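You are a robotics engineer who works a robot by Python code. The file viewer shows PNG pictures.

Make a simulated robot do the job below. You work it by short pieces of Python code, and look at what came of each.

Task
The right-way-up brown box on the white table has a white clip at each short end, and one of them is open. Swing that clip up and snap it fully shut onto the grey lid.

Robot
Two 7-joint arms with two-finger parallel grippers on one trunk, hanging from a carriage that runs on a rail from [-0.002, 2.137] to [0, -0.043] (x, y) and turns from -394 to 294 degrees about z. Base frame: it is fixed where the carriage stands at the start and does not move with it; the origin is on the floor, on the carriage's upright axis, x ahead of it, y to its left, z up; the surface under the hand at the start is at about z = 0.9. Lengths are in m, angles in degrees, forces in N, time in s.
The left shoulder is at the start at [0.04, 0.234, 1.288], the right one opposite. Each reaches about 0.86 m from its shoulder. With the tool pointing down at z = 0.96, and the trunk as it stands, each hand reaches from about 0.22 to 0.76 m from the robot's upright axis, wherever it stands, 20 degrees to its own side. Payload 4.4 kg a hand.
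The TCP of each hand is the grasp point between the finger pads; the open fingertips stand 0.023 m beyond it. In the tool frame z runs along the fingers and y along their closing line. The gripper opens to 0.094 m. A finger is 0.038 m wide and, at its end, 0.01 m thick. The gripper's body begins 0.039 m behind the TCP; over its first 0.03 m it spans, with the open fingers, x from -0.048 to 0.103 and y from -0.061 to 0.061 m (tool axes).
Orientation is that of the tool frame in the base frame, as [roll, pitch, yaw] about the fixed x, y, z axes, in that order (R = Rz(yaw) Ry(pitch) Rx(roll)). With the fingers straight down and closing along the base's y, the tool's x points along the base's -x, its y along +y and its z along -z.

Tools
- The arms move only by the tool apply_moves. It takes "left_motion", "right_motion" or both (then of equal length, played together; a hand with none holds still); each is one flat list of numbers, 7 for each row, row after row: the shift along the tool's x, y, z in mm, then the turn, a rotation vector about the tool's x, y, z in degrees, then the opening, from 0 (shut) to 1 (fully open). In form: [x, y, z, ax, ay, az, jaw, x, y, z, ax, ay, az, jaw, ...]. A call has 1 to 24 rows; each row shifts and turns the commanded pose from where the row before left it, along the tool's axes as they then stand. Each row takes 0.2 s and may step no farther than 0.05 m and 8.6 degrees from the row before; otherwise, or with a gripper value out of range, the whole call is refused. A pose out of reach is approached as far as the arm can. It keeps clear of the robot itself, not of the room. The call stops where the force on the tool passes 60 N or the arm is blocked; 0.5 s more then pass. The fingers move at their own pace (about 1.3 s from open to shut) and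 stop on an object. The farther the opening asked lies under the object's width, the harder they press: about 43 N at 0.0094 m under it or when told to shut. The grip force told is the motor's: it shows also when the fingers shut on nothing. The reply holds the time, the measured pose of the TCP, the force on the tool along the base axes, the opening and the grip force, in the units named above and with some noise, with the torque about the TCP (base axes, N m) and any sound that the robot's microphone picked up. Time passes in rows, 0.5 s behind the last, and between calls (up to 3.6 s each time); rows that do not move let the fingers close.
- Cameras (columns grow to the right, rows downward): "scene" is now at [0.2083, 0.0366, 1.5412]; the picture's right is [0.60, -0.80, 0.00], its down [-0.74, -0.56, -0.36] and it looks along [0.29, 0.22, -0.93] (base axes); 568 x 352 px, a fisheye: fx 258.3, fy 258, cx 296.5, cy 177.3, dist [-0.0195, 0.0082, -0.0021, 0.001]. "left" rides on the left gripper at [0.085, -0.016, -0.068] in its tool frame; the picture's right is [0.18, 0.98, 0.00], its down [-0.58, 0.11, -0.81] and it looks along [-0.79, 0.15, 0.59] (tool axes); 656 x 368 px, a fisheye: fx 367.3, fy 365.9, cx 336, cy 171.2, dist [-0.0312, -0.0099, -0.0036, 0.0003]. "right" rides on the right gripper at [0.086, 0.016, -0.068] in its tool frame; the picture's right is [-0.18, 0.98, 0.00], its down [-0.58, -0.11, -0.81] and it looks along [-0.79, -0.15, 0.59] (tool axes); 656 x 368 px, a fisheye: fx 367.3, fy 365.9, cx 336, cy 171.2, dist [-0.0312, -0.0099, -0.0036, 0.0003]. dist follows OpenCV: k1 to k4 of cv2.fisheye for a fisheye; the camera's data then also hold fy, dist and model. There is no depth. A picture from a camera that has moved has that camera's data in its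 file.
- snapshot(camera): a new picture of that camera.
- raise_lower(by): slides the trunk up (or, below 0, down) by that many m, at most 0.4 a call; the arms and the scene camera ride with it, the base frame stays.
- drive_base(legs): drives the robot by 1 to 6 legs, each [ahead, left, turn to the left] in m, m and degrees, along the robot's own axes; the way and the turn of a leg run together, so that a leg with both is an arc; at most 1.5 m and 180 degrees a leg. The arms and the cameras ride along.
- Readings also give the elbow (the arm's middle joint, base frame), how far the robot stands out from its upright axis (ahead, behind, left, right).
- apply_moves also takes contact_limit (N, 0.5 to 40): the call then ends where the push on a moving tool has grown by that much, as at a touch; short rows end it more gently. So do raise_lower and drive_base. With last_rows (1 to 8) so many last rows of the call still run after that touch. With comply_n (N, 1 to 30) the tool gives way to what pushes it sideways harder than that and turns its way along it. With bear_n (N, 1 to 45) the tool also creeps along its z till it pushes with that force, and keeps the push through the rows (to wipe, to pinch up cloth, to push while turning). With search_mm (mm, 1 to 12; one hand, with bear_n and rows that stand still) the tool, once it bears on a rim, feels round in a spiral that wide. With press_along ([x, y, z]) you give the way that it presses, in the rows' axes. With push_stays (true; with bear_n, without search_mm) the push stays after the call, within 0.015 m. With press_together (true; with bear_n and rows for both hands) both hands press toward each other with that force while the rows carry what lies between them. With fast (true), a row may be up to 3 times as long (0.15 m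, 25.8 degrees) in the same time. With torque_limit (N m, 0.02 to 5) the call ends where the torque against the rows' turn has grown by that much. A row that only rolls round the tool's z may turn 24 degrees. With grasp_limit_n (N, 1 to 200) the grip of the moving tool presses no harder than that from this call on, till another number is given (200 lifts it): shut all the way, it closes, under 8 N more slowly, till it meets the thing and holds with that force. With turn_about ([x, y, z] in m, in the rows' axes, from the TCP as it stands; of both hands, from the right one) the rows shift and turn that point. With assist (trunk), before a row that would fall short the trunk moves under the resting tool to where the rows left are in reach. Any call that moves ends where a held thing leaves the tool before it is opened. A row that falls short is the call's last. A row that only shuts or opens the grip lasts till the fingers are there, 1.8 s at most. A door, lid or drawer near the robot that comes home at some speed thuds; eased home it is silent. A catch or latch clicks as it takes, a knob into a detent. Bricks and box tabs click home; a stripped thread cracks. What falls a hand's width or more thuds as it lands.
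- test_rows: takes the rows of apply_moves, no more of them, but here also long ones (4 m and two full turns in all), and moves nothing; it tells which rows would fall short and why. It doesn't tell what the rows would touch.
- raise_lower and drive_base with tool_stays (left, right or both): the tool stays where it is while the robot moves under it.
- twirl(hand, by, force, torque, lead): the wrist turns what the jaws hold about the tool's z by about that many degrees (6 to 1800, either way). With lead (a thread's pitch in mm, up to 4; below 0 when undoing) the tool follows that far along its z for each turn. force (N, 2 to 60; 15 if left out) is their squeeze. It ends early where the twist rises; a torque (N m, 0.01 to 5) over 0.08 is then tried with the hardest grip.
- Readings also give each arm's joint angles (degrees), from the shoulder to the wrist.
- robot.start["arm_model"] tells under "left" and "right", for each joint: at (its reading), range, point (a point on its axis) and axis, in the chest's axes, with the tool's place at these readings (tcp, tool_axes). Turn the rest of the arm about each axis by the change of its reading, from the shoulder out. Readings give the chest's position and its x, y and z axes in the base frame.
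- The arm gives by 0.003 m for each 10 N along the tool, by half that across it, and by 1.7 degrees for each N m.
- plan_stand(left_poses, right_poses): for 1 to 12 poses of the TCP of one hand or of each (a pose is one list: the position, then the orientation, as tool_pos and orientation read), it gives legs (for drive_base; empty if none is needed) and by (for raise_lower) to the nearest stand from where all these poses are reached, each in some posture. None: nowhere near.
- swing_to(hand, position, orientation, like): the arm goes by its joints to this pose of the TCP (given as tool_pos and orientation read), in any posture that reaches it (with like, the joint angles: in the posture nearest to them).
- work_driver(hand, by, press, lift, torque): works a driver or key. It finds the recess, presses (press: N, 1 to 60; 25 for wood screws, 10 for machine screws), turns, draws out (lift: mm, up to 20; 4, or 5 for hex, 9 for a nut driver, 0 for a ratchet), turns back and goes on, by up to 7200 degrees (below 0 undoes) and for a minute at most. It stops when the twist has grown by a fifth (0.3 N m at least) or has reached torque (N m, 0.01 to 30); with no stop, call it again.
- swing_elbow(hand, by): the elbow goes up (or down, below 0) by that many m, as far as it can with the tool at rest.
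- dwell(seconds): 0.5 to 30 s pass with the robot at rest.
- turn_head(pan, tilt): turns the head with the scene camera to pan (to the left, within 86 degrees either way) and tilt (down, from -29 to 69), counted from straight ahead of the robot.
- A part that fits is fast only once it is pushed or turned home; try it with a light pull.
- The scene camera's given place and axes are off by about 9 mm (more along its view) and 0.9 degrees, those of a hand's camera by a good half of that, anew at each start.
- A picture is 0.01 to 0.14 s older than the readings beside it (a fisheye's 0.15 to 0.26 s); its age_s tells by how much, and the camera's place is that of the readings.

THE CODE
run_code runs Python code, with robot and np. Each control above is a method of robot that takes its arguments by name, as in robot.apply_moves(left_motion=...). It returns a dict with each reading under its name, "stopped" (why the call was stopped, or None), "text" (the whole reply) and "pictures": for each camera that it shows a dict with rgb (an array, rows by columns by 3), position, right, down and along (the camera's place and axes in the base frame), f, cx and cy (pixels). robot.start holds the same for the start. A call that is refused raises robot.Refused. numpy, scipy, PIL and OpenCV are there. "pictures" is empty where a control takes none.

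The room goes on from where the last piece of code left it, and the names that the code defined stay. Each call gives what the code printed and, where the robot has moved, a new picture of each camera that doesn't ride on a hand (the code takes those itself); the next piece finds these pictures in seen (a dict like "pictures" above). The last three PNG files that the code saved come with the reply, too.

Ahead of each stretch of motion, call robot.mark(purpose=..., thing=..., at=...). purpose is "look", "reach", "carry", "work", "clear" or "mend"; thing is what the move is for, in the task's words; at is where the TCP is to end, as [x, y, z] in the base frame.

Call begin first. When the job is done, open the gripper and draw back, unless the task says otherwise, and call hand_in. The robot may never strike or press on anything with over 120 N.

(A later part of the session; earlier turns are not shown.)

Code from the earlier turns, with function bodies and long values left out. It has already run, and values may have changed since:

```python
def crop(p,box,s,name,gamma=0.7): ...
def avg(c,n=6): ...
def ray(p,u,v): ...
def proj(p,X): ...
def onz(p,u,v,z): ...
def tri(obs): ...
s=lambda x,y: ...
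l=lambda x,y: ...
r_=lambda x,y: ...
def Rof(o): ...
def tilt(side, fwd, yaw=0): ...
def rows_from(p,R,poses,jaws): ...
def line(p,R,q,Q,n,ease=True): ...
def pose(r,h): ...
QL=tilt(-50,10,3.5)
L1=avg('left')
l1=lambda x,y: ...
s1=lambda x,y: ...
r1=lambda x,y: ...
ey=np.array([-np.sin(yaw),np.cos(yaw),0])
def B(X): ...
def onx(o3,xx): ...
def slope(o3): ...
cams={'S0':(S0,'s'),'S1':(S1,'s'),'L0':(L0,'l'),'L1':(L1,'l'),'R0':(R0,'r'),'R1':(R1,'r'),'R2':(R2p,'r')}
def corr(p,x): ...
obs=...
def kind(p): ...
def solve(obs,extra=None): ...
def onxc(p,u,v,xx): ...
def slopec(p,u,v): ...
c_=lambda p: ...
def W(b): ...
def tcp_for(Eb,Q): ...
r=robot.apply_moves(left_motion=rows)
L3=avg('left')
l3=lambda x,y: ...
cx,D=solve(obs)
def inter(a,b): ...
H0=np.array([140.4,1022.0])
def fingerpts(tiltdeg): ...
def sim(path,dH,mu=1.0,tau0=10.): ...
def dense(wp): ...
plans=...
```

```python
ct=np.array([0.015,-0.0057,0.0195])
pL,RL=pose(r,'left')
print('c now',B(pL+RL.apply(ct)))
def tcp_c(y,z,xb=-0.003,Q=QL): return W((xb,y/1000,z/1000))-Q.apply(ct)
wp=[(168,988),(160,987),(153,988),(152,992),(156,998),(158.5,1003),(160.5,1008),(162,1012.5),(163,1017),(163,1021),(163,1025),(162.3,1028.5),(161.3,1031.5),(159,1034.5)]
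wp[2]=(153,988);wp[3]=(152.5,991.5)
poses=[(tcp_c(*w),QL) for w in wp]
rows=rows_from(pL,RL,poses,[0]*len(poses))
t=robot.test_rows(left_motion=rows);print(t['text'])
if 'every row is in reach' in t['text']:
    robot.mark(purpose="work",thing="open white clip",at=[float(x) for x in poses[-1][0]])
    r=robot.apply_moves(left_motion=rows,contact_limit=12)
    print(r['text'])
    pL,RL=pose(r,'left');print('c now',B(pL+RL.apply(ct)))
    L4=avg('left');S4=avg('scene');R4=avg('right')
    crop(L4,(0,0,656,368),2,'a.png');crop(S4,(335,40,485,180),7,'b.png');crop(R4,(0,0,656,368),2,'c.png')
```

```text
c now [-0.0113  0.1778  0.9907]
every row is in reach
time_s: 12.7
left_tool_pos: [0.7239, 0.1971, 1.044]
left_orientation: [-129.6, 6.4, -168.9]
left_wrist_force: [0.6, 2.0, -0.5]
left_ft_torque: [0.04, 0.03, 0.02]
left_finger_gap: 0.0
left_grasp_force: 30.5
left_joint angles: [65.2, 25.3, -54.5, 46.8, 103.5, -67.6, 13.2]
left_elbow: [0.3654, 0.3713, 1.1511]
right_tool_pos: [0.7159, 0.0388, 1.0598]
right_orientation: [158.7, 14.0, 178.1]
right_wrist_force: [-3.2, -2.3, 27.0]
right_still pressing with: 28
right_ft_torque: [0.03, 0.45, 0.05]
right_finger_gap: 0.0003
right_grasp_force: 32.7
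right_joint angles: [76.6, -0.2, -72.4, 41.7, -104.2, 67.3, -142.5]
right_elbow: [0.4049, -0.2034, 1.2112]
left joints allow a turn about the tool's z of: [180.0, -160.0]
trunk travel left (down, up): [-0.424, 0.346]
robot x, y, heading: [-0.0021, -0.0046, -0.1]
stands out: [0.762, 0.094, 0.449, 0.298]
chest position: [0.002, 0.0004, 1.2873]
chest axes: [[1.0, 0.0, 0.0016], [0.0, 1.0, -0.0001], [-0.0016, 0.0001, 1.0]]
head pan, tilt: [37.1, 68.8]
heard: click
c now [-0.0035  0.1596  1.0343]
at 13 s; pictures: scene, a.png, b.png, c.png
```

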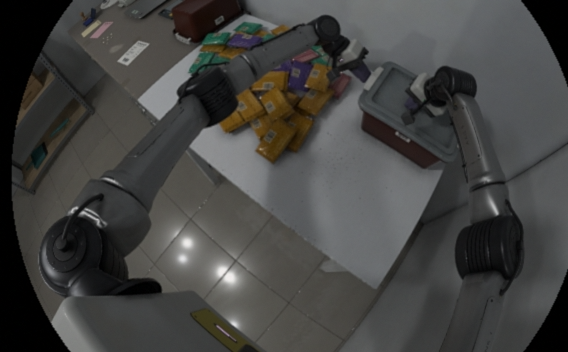

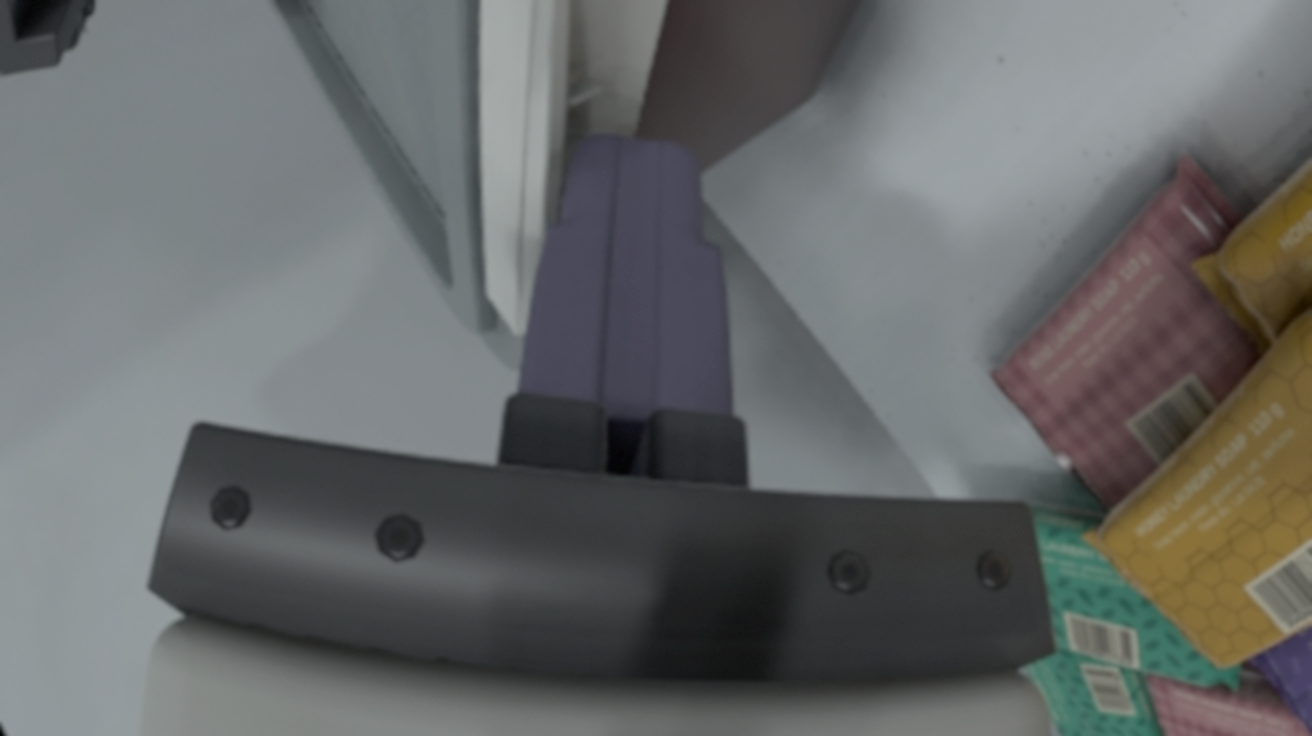

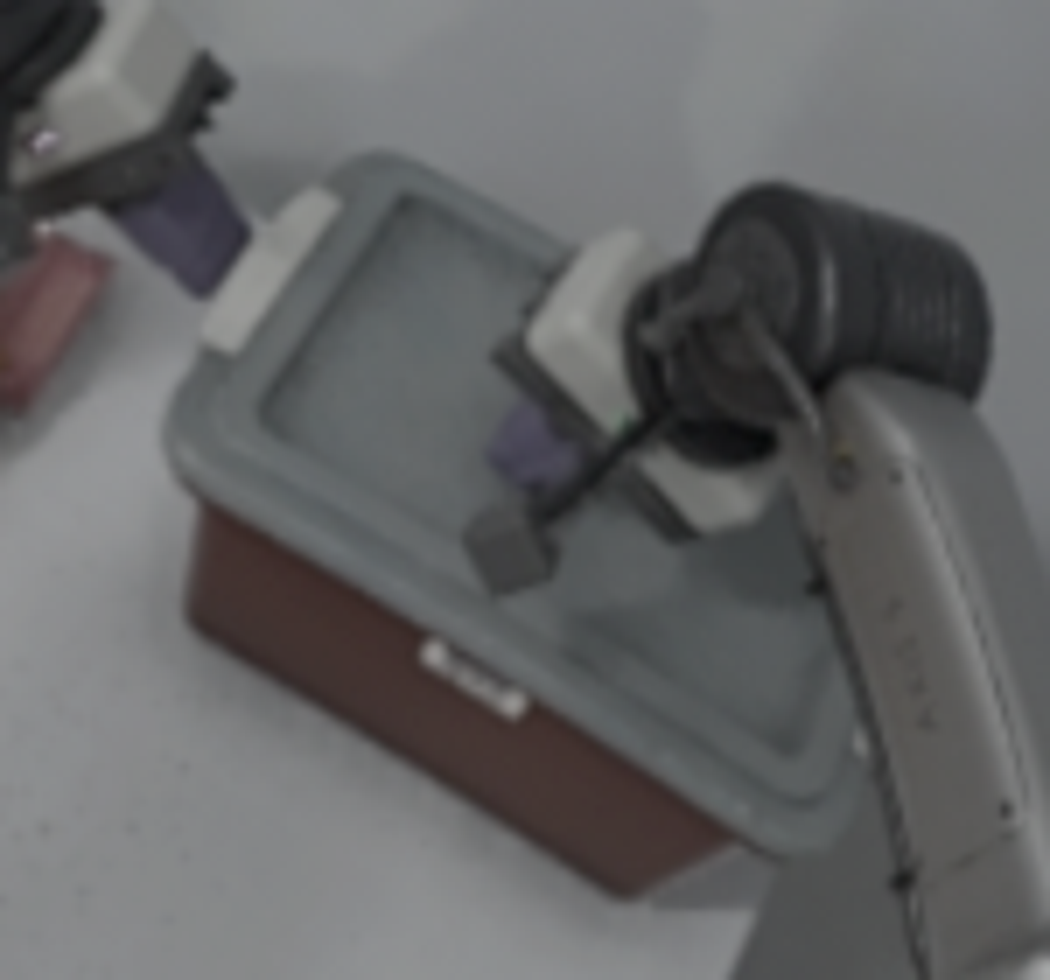

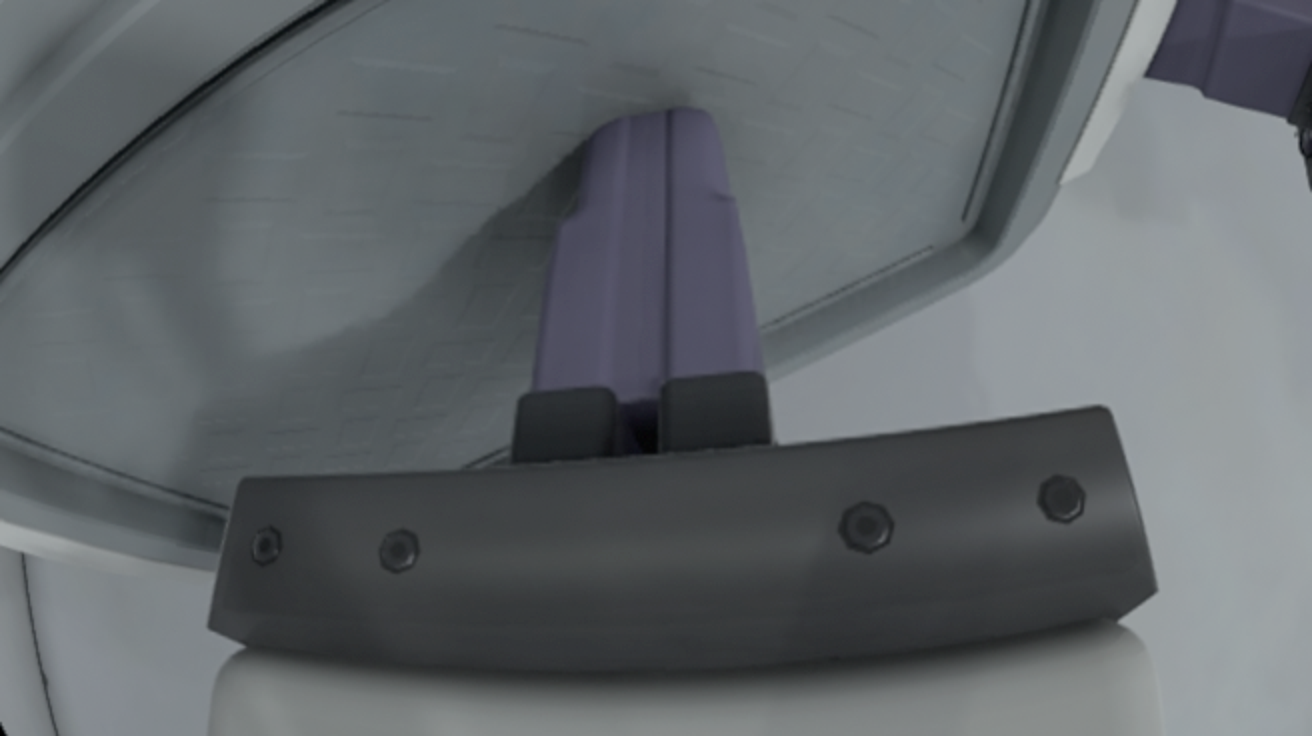

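```python
cams['L4']=(L4,'l');cams['R4']=(R4,'r');cams['S4']=(S4,'s')
crop(L4,(200,0,340,200),6,'a.png',gamma=0.9);crop(R4,(470,0,620,140),8,'b.png',gamma=0.9)
h=lambda P,x,y:(c_(P),x/2-.5,y/2-.5)
for nm,o in dict(inner=[h(L4,487,297),h(R4,1058,184)],outer=[h(L4,517,333),h(R4,1090,172)],rec=[h(L4,452,288),h(R4,988,256)]).items():
    X,e=tri(o);print(nm,B(X),e)
print('shut ref',B(D['clipFI']),B(D['clipFO']),B(D['recFR']),B(D['recFL']))
```

```text
inner [0.066  0.1377 1.045 ] [np.float64(1.4), np.float64(1.4)]
outer [0.0657 0.1504 1.0452] [np.float64(0.4), np.float64(0.4)]
rec [0.0925 0.1168 1.0456] [np.float64(1.0), np.float64(1.0)]
shut ref [ 0.0642 -0.1377  1.0428] [ 0.0661 -0.1514  1.0422] [ 0.0905 -0.1155  1.0444] [0.0915 0.1177 1.0451]
at 13 s; pictures: a.png, b.png
```

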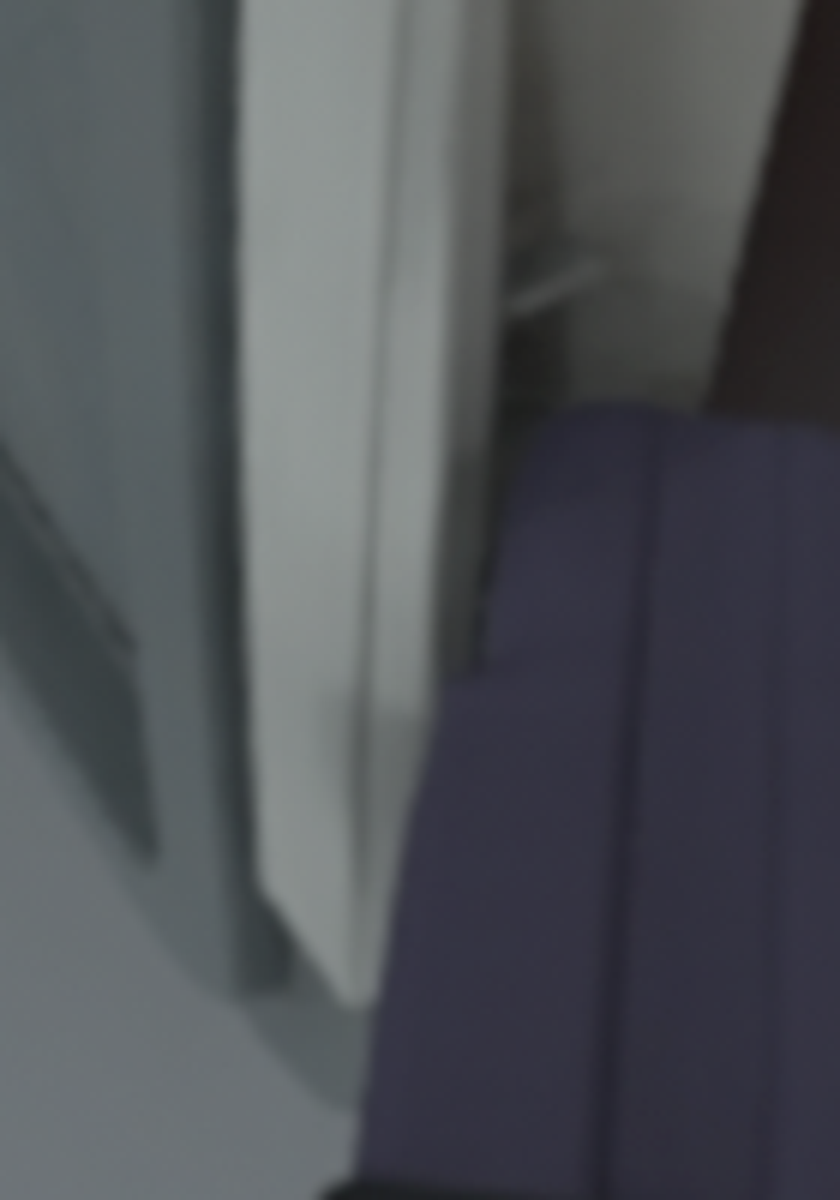

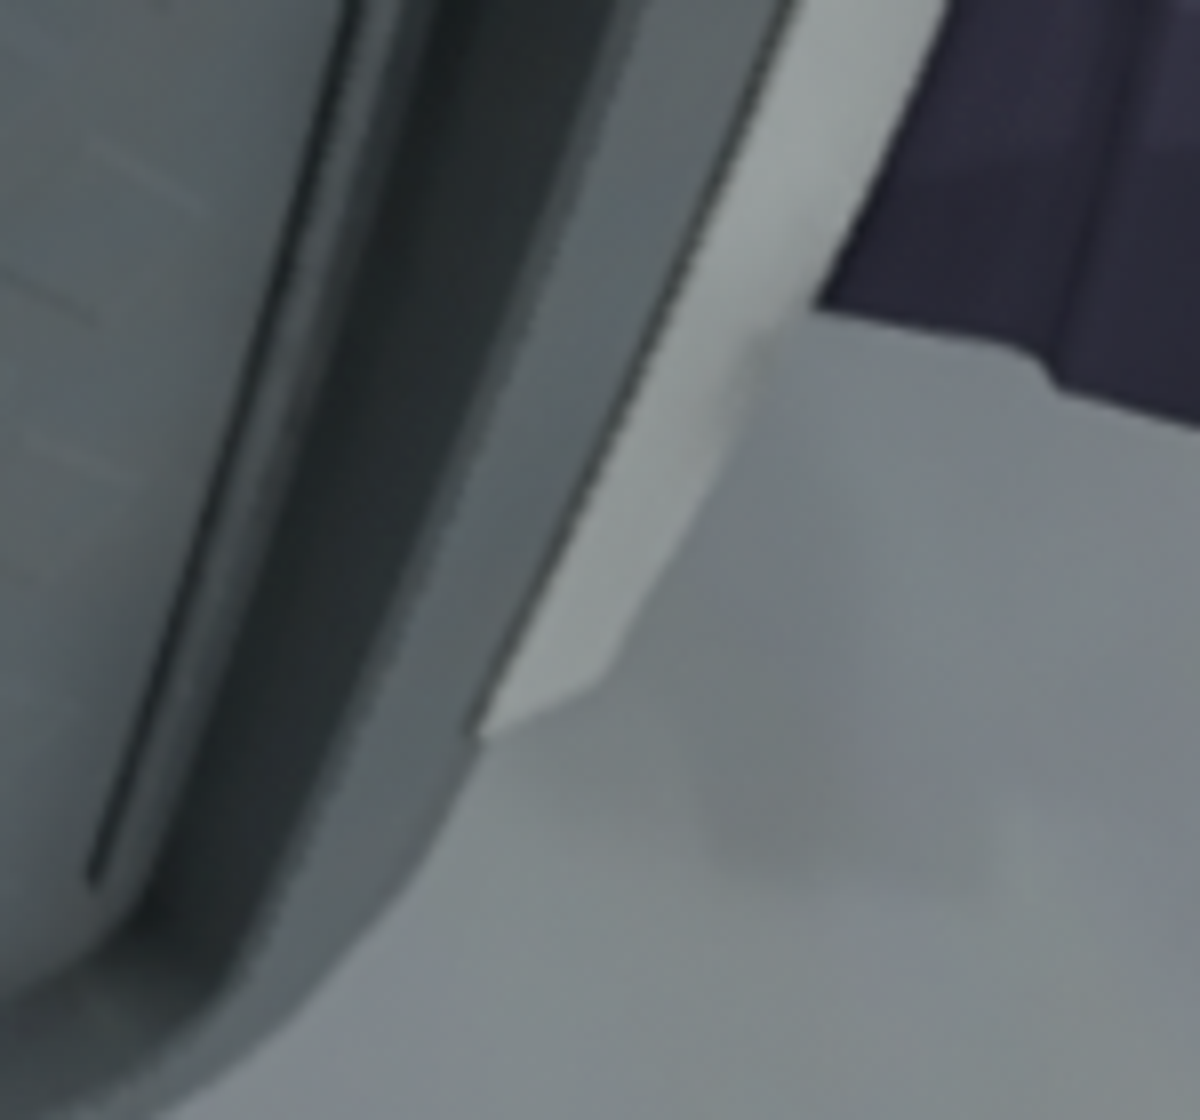

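```python
pL,RL=pose(r,'left')
tgt=pL-ey*0.003
robot.mark(purpose="work",thing="white clip, pressed home",at=[float(x) for x in tgt])
r=robot.apply_moves(left_motion=rows_from(pL,RL,line(pL,RL,tgt,RL,3,ease=False),[0]*3),contact_limit=10)
print(r['text'])
L5=avg('left');R5=avg('right')
crop(R5,(470,0,620,140),8,'b.png',gamma=0.9);crop(L5,(200,0,340,200),6,'a.png',gamma=0.9)
```

```text
time_s: 13.5
left_tool_pos: [0.7241, 0.1968, 1.0441]
left_orientation: [-129.8, 6.4, -168.7]
left_wrist_force: [-1.7, 6.3, 0.3]
left_ft_torque: [0.04, 0.02, -0.08]
left_finger_gap: 0.0
left_grasp_force: 30.2
left_joint angles: [65.3, 25.1, -54.5, 46.7, 103.4, -67.6, 13.2]
left_elbow: [0.3663, 0.3698, 1.1542]
right_tool_pos: [0.716, 0.0388, 1.0598]
right_orientation: [158.7, 13.9, 178.1]
right_wrist_force: [-3.7, -4.1, 27.5]
right_still pressing with: 28
right_ft_torque: [-0.04, 0.44, 0.09]
right_finger_gap: 0.0003
right_grasp_force: 33.1
right_joint angles: [76.7, -0.3, -72.4, 41.5, -104.1, 67.3, -142.7]
right_elbow: [0.4057, -0.2039, 1.21]
left joints allow a turn about the tool's z of: [180.0, -160.0]
trunk travel left (down, up): [-0.424, 0.346]
robot x, y, heading: [-0.0021, -0.0046, -0.1]
stands out: [0.762, 0.094, 0.448, 0.297]
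chest position: [0.001, -0.0001, 1.2869]
chest axes: [[1.0, 0.0002, 0.0013], [-0.0002, 1.0, 0.0004], [-0.0013, -0.0004, 1.0]]
head pan, tilt: [37.1, 68.8]
at 14 s; pictures: scene, b.png, a.png
```

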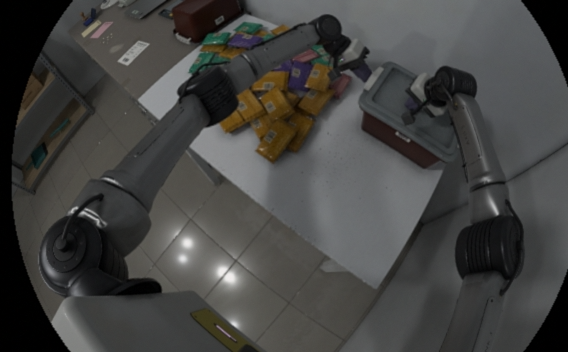

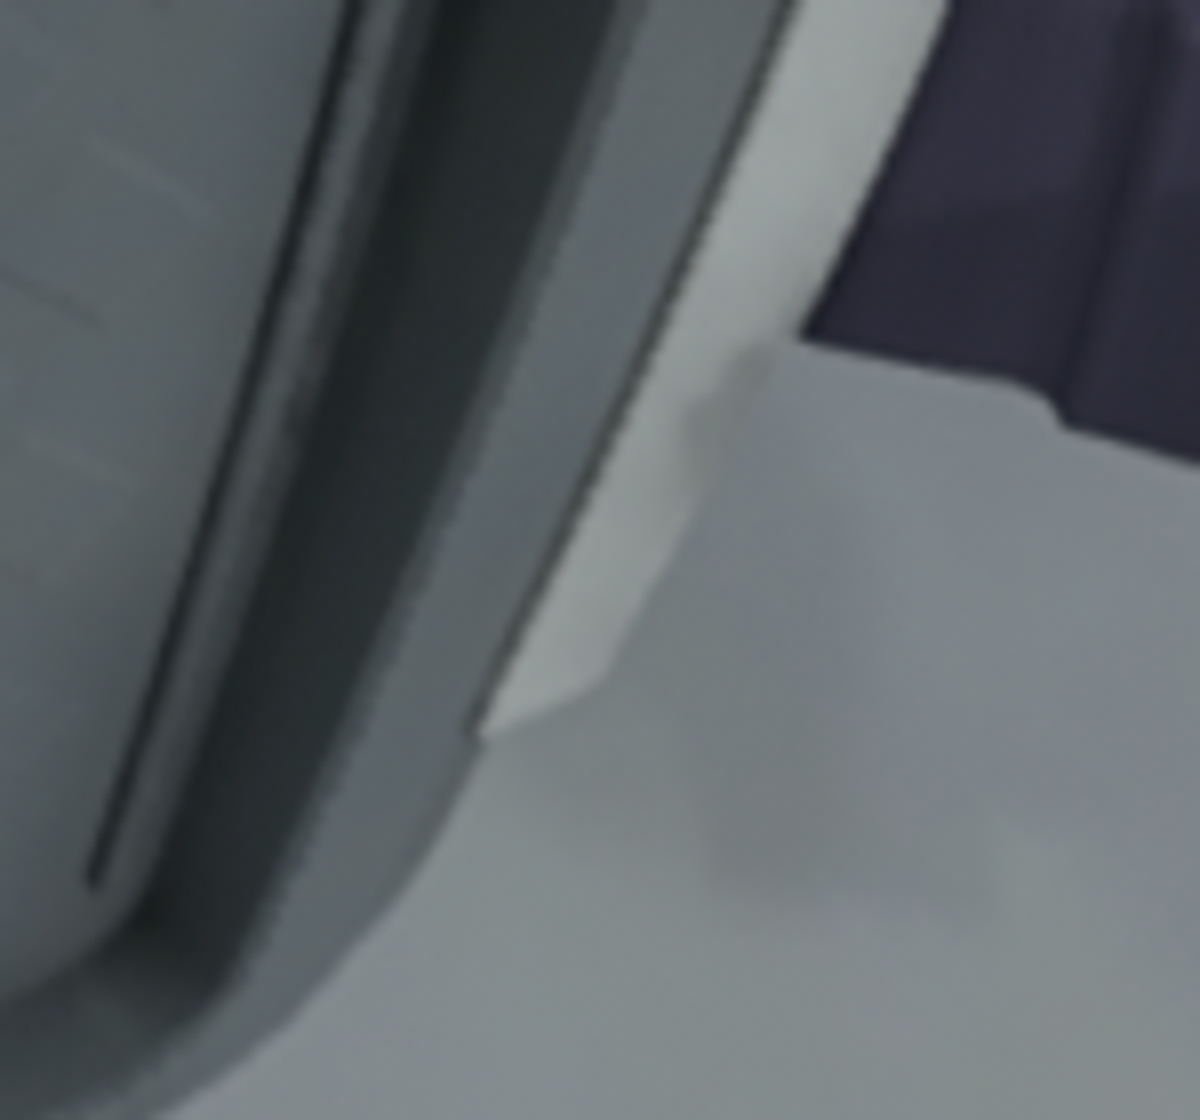

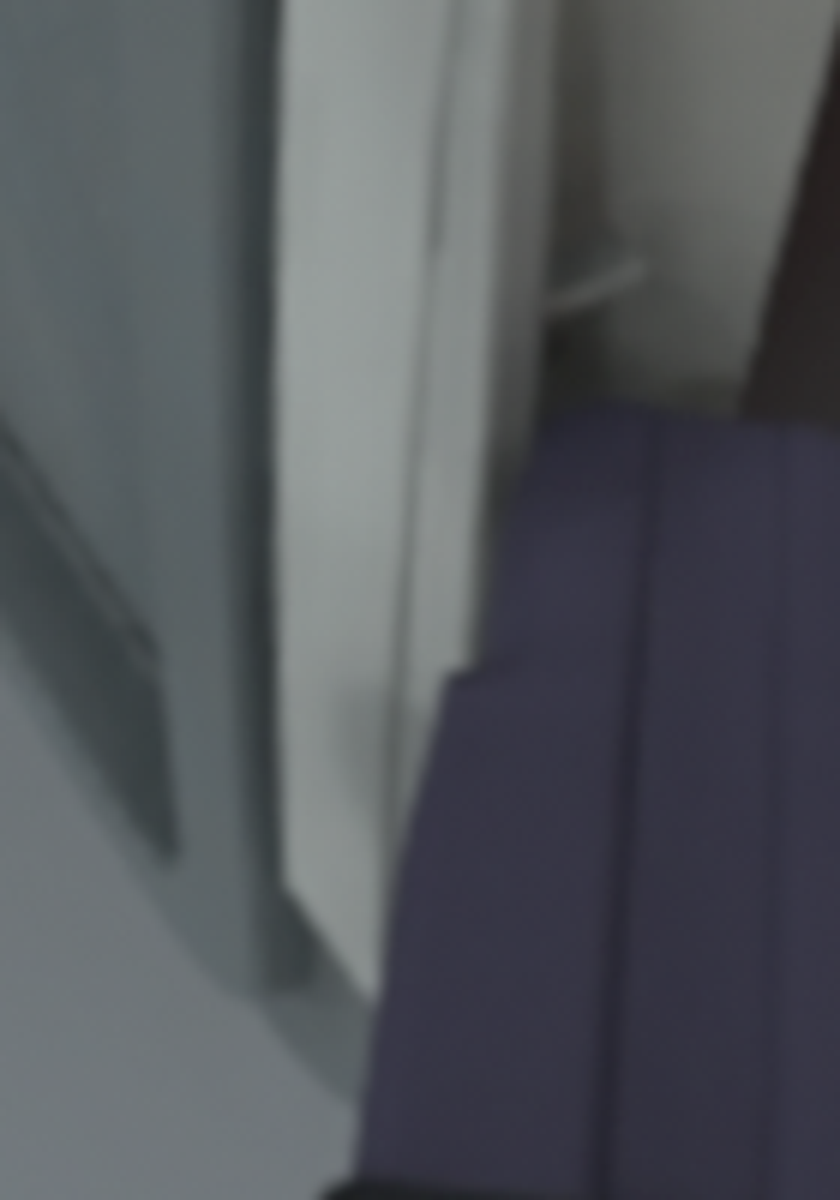

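```python
pL,RL=pose(r,'left');pR,RR=pose(r,'right')
mL=pL+ey*0.02+np.array([0,0,0.004]); mR=pR+np.array([0,0,0.02])
qL=np.array([0.63,0.31,1.17]); qR=np.array([0.62,-0.06,1.20])
QL2=tilt(-30,8,0);QR2=tilt(10,8,0)
lp=line(pL,RL,mL,RL,2,ease=False)+line(mL,RL,qL,QL2,8)
rp=line(pR,RR,mR,RR,2,ease=False)+line(mR,RR,qR,QR2,8)
jw=[0,0,0.1,0.3,0.5,0.7,0.9,1,1,1]
robot.mark(purpose="clear",thing="brown box and its shut clip",at=[float(x) for x in qL])
r=robot.apply_moves(left_motion=rows_from(pL,RL,lp,jw),right_motion=rows_from(pR,RR,rp,jw))
print(r['text'])
L6=avg('left');R6=avg('right');S6=avg('scene')
crop(S6,(345,50,485,180),8,'a.png');crop(L6,(0,0,656,368),2,'b.png');crop(R6,(0,0,656,368),2,'c.png')
```

```text
time_s: 16.6
left_tool_pos: [0.6305, 0.3078, 1.17]
left_orientation: [-149.7, 7.2, -176.2]
left_wrist_force: [0.2, 0.0, 0.5]
left_ft_torque: [-0.01, 0.0, -0.02]
left_finger_gap: 0.0937
left_grasp_force: 0.0
left_joint angles: [74.1, 47.1, -58.6, 76.7, 97.8, -85.3, 28.6]
left_elbow: [0.3078, 0.4912, 1.2249]
right_tool_pos: [0.6183, -0.0582, 1.1862]
right_orientation: [170.4, 8.1, 178.7]
right_wrist_force: [0.0, -0.7, 0.2]
right_ft_torque: [-0.02, 0.0, -0.02]
right_finger_gap: 0.0939
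right_grasp_force: 0.1
right_joint angles: [85.8, 20.3, -73.3, 79.8, -98.7, 91.9, -121.6]
right_elbow: [0.4033, -0.337, 1.2695]
left joints allow a turn about the tool's z of: [200.0, -140.0]
right joints allow a turn about the tool's z of: [300.0, -50.0]
trunk travel left (down, up): [-0.424, 0.346]
robot x, y, heading: [-0.0021, -0.0046, -0.1]
stands out: [0.672, 0.094, 0.569, 0.415]
chest position: [0.0002, 0.0005, 1.2859]
chest axes: [[1.0, 0.0, 0.0001], [0.0, 1.0, 0.0], [-0.0001, 0.0, 1.0]]
head pan, tilt: [37.1, 68.8]
at 17 s; pictures: scene, a.png, b.png, c.png
```

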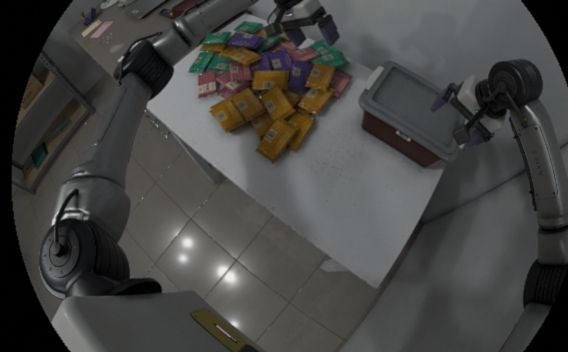

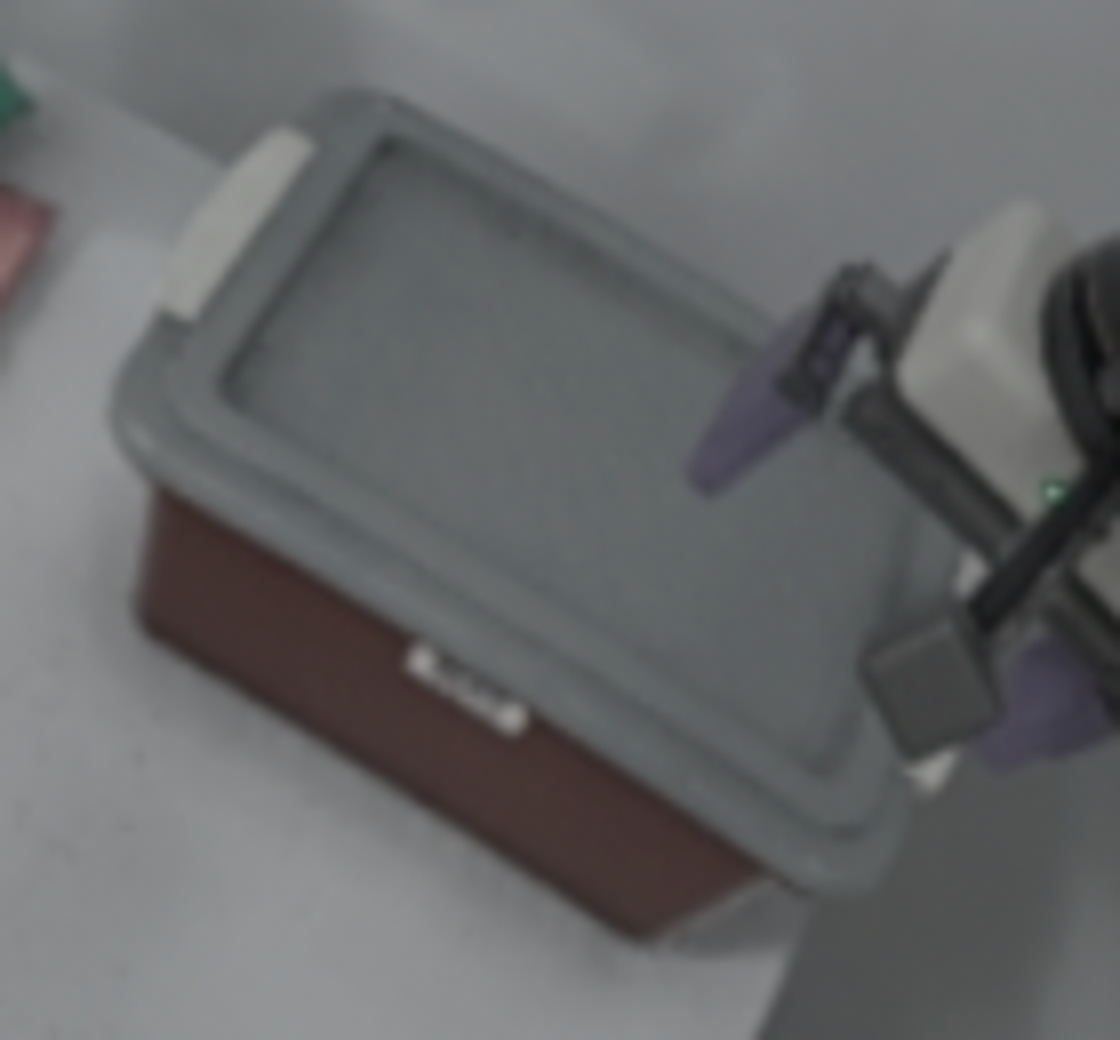

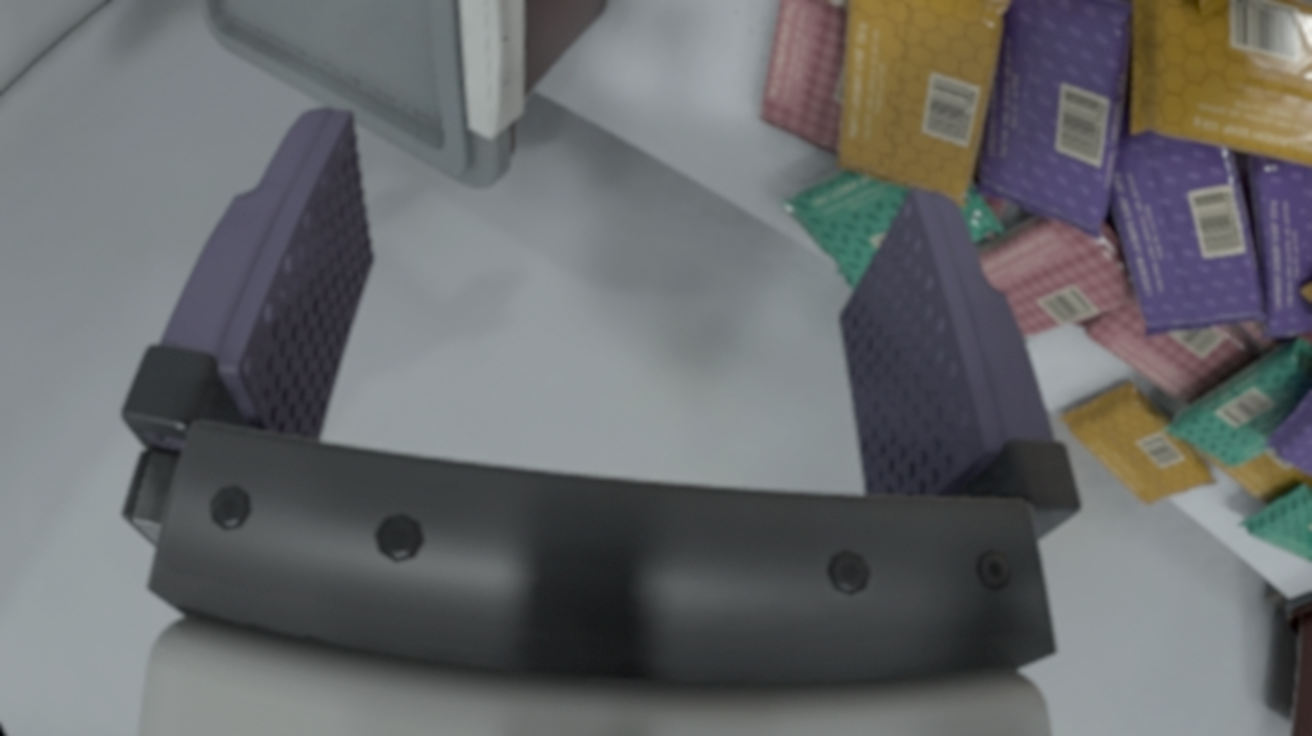

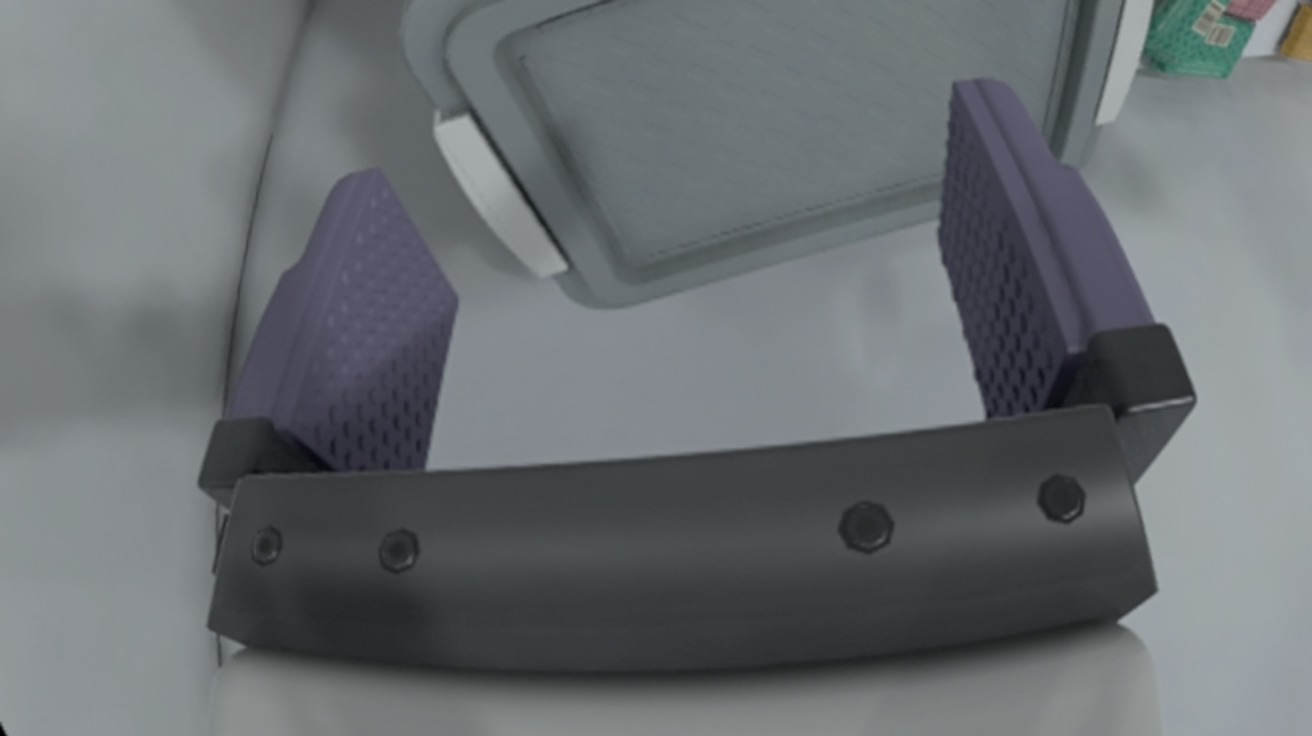

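```python
cams['L6']=(L6,'l');cams['R6']=(R6,'r');cams['S6']=(S6,'s')
for nm,o in dict(inner=[h(L6,470,129),h(R6,1095,125)],outer=[h(L6,492,139),h(R6,1114,120)]).items():
    X,e=tri(o);print(nm,B(X),e)
print('ref inner',B(onz(c_(R6),567/2-.5,268/2-.5,1.044)),'new inner',B(onz(c_(R6),1095/2-.5,125/2-.5,1.044)))
```

```text
inner [0.0676 0.1363 1.0452] [np.float64(0.8), np.float64(0.8)]
outer [0.0679 0.1496 1.0445] [np.float64(0.6), np.float64(0.6)]
ref inner [ 0.0629 -0.1386  1.044 ] new inner [0.0679 0.1369 1.044 ]
at 17 s; pictures: none, as the robot has not moved
```

Request:
hand_in()

```text
Handed in.
```

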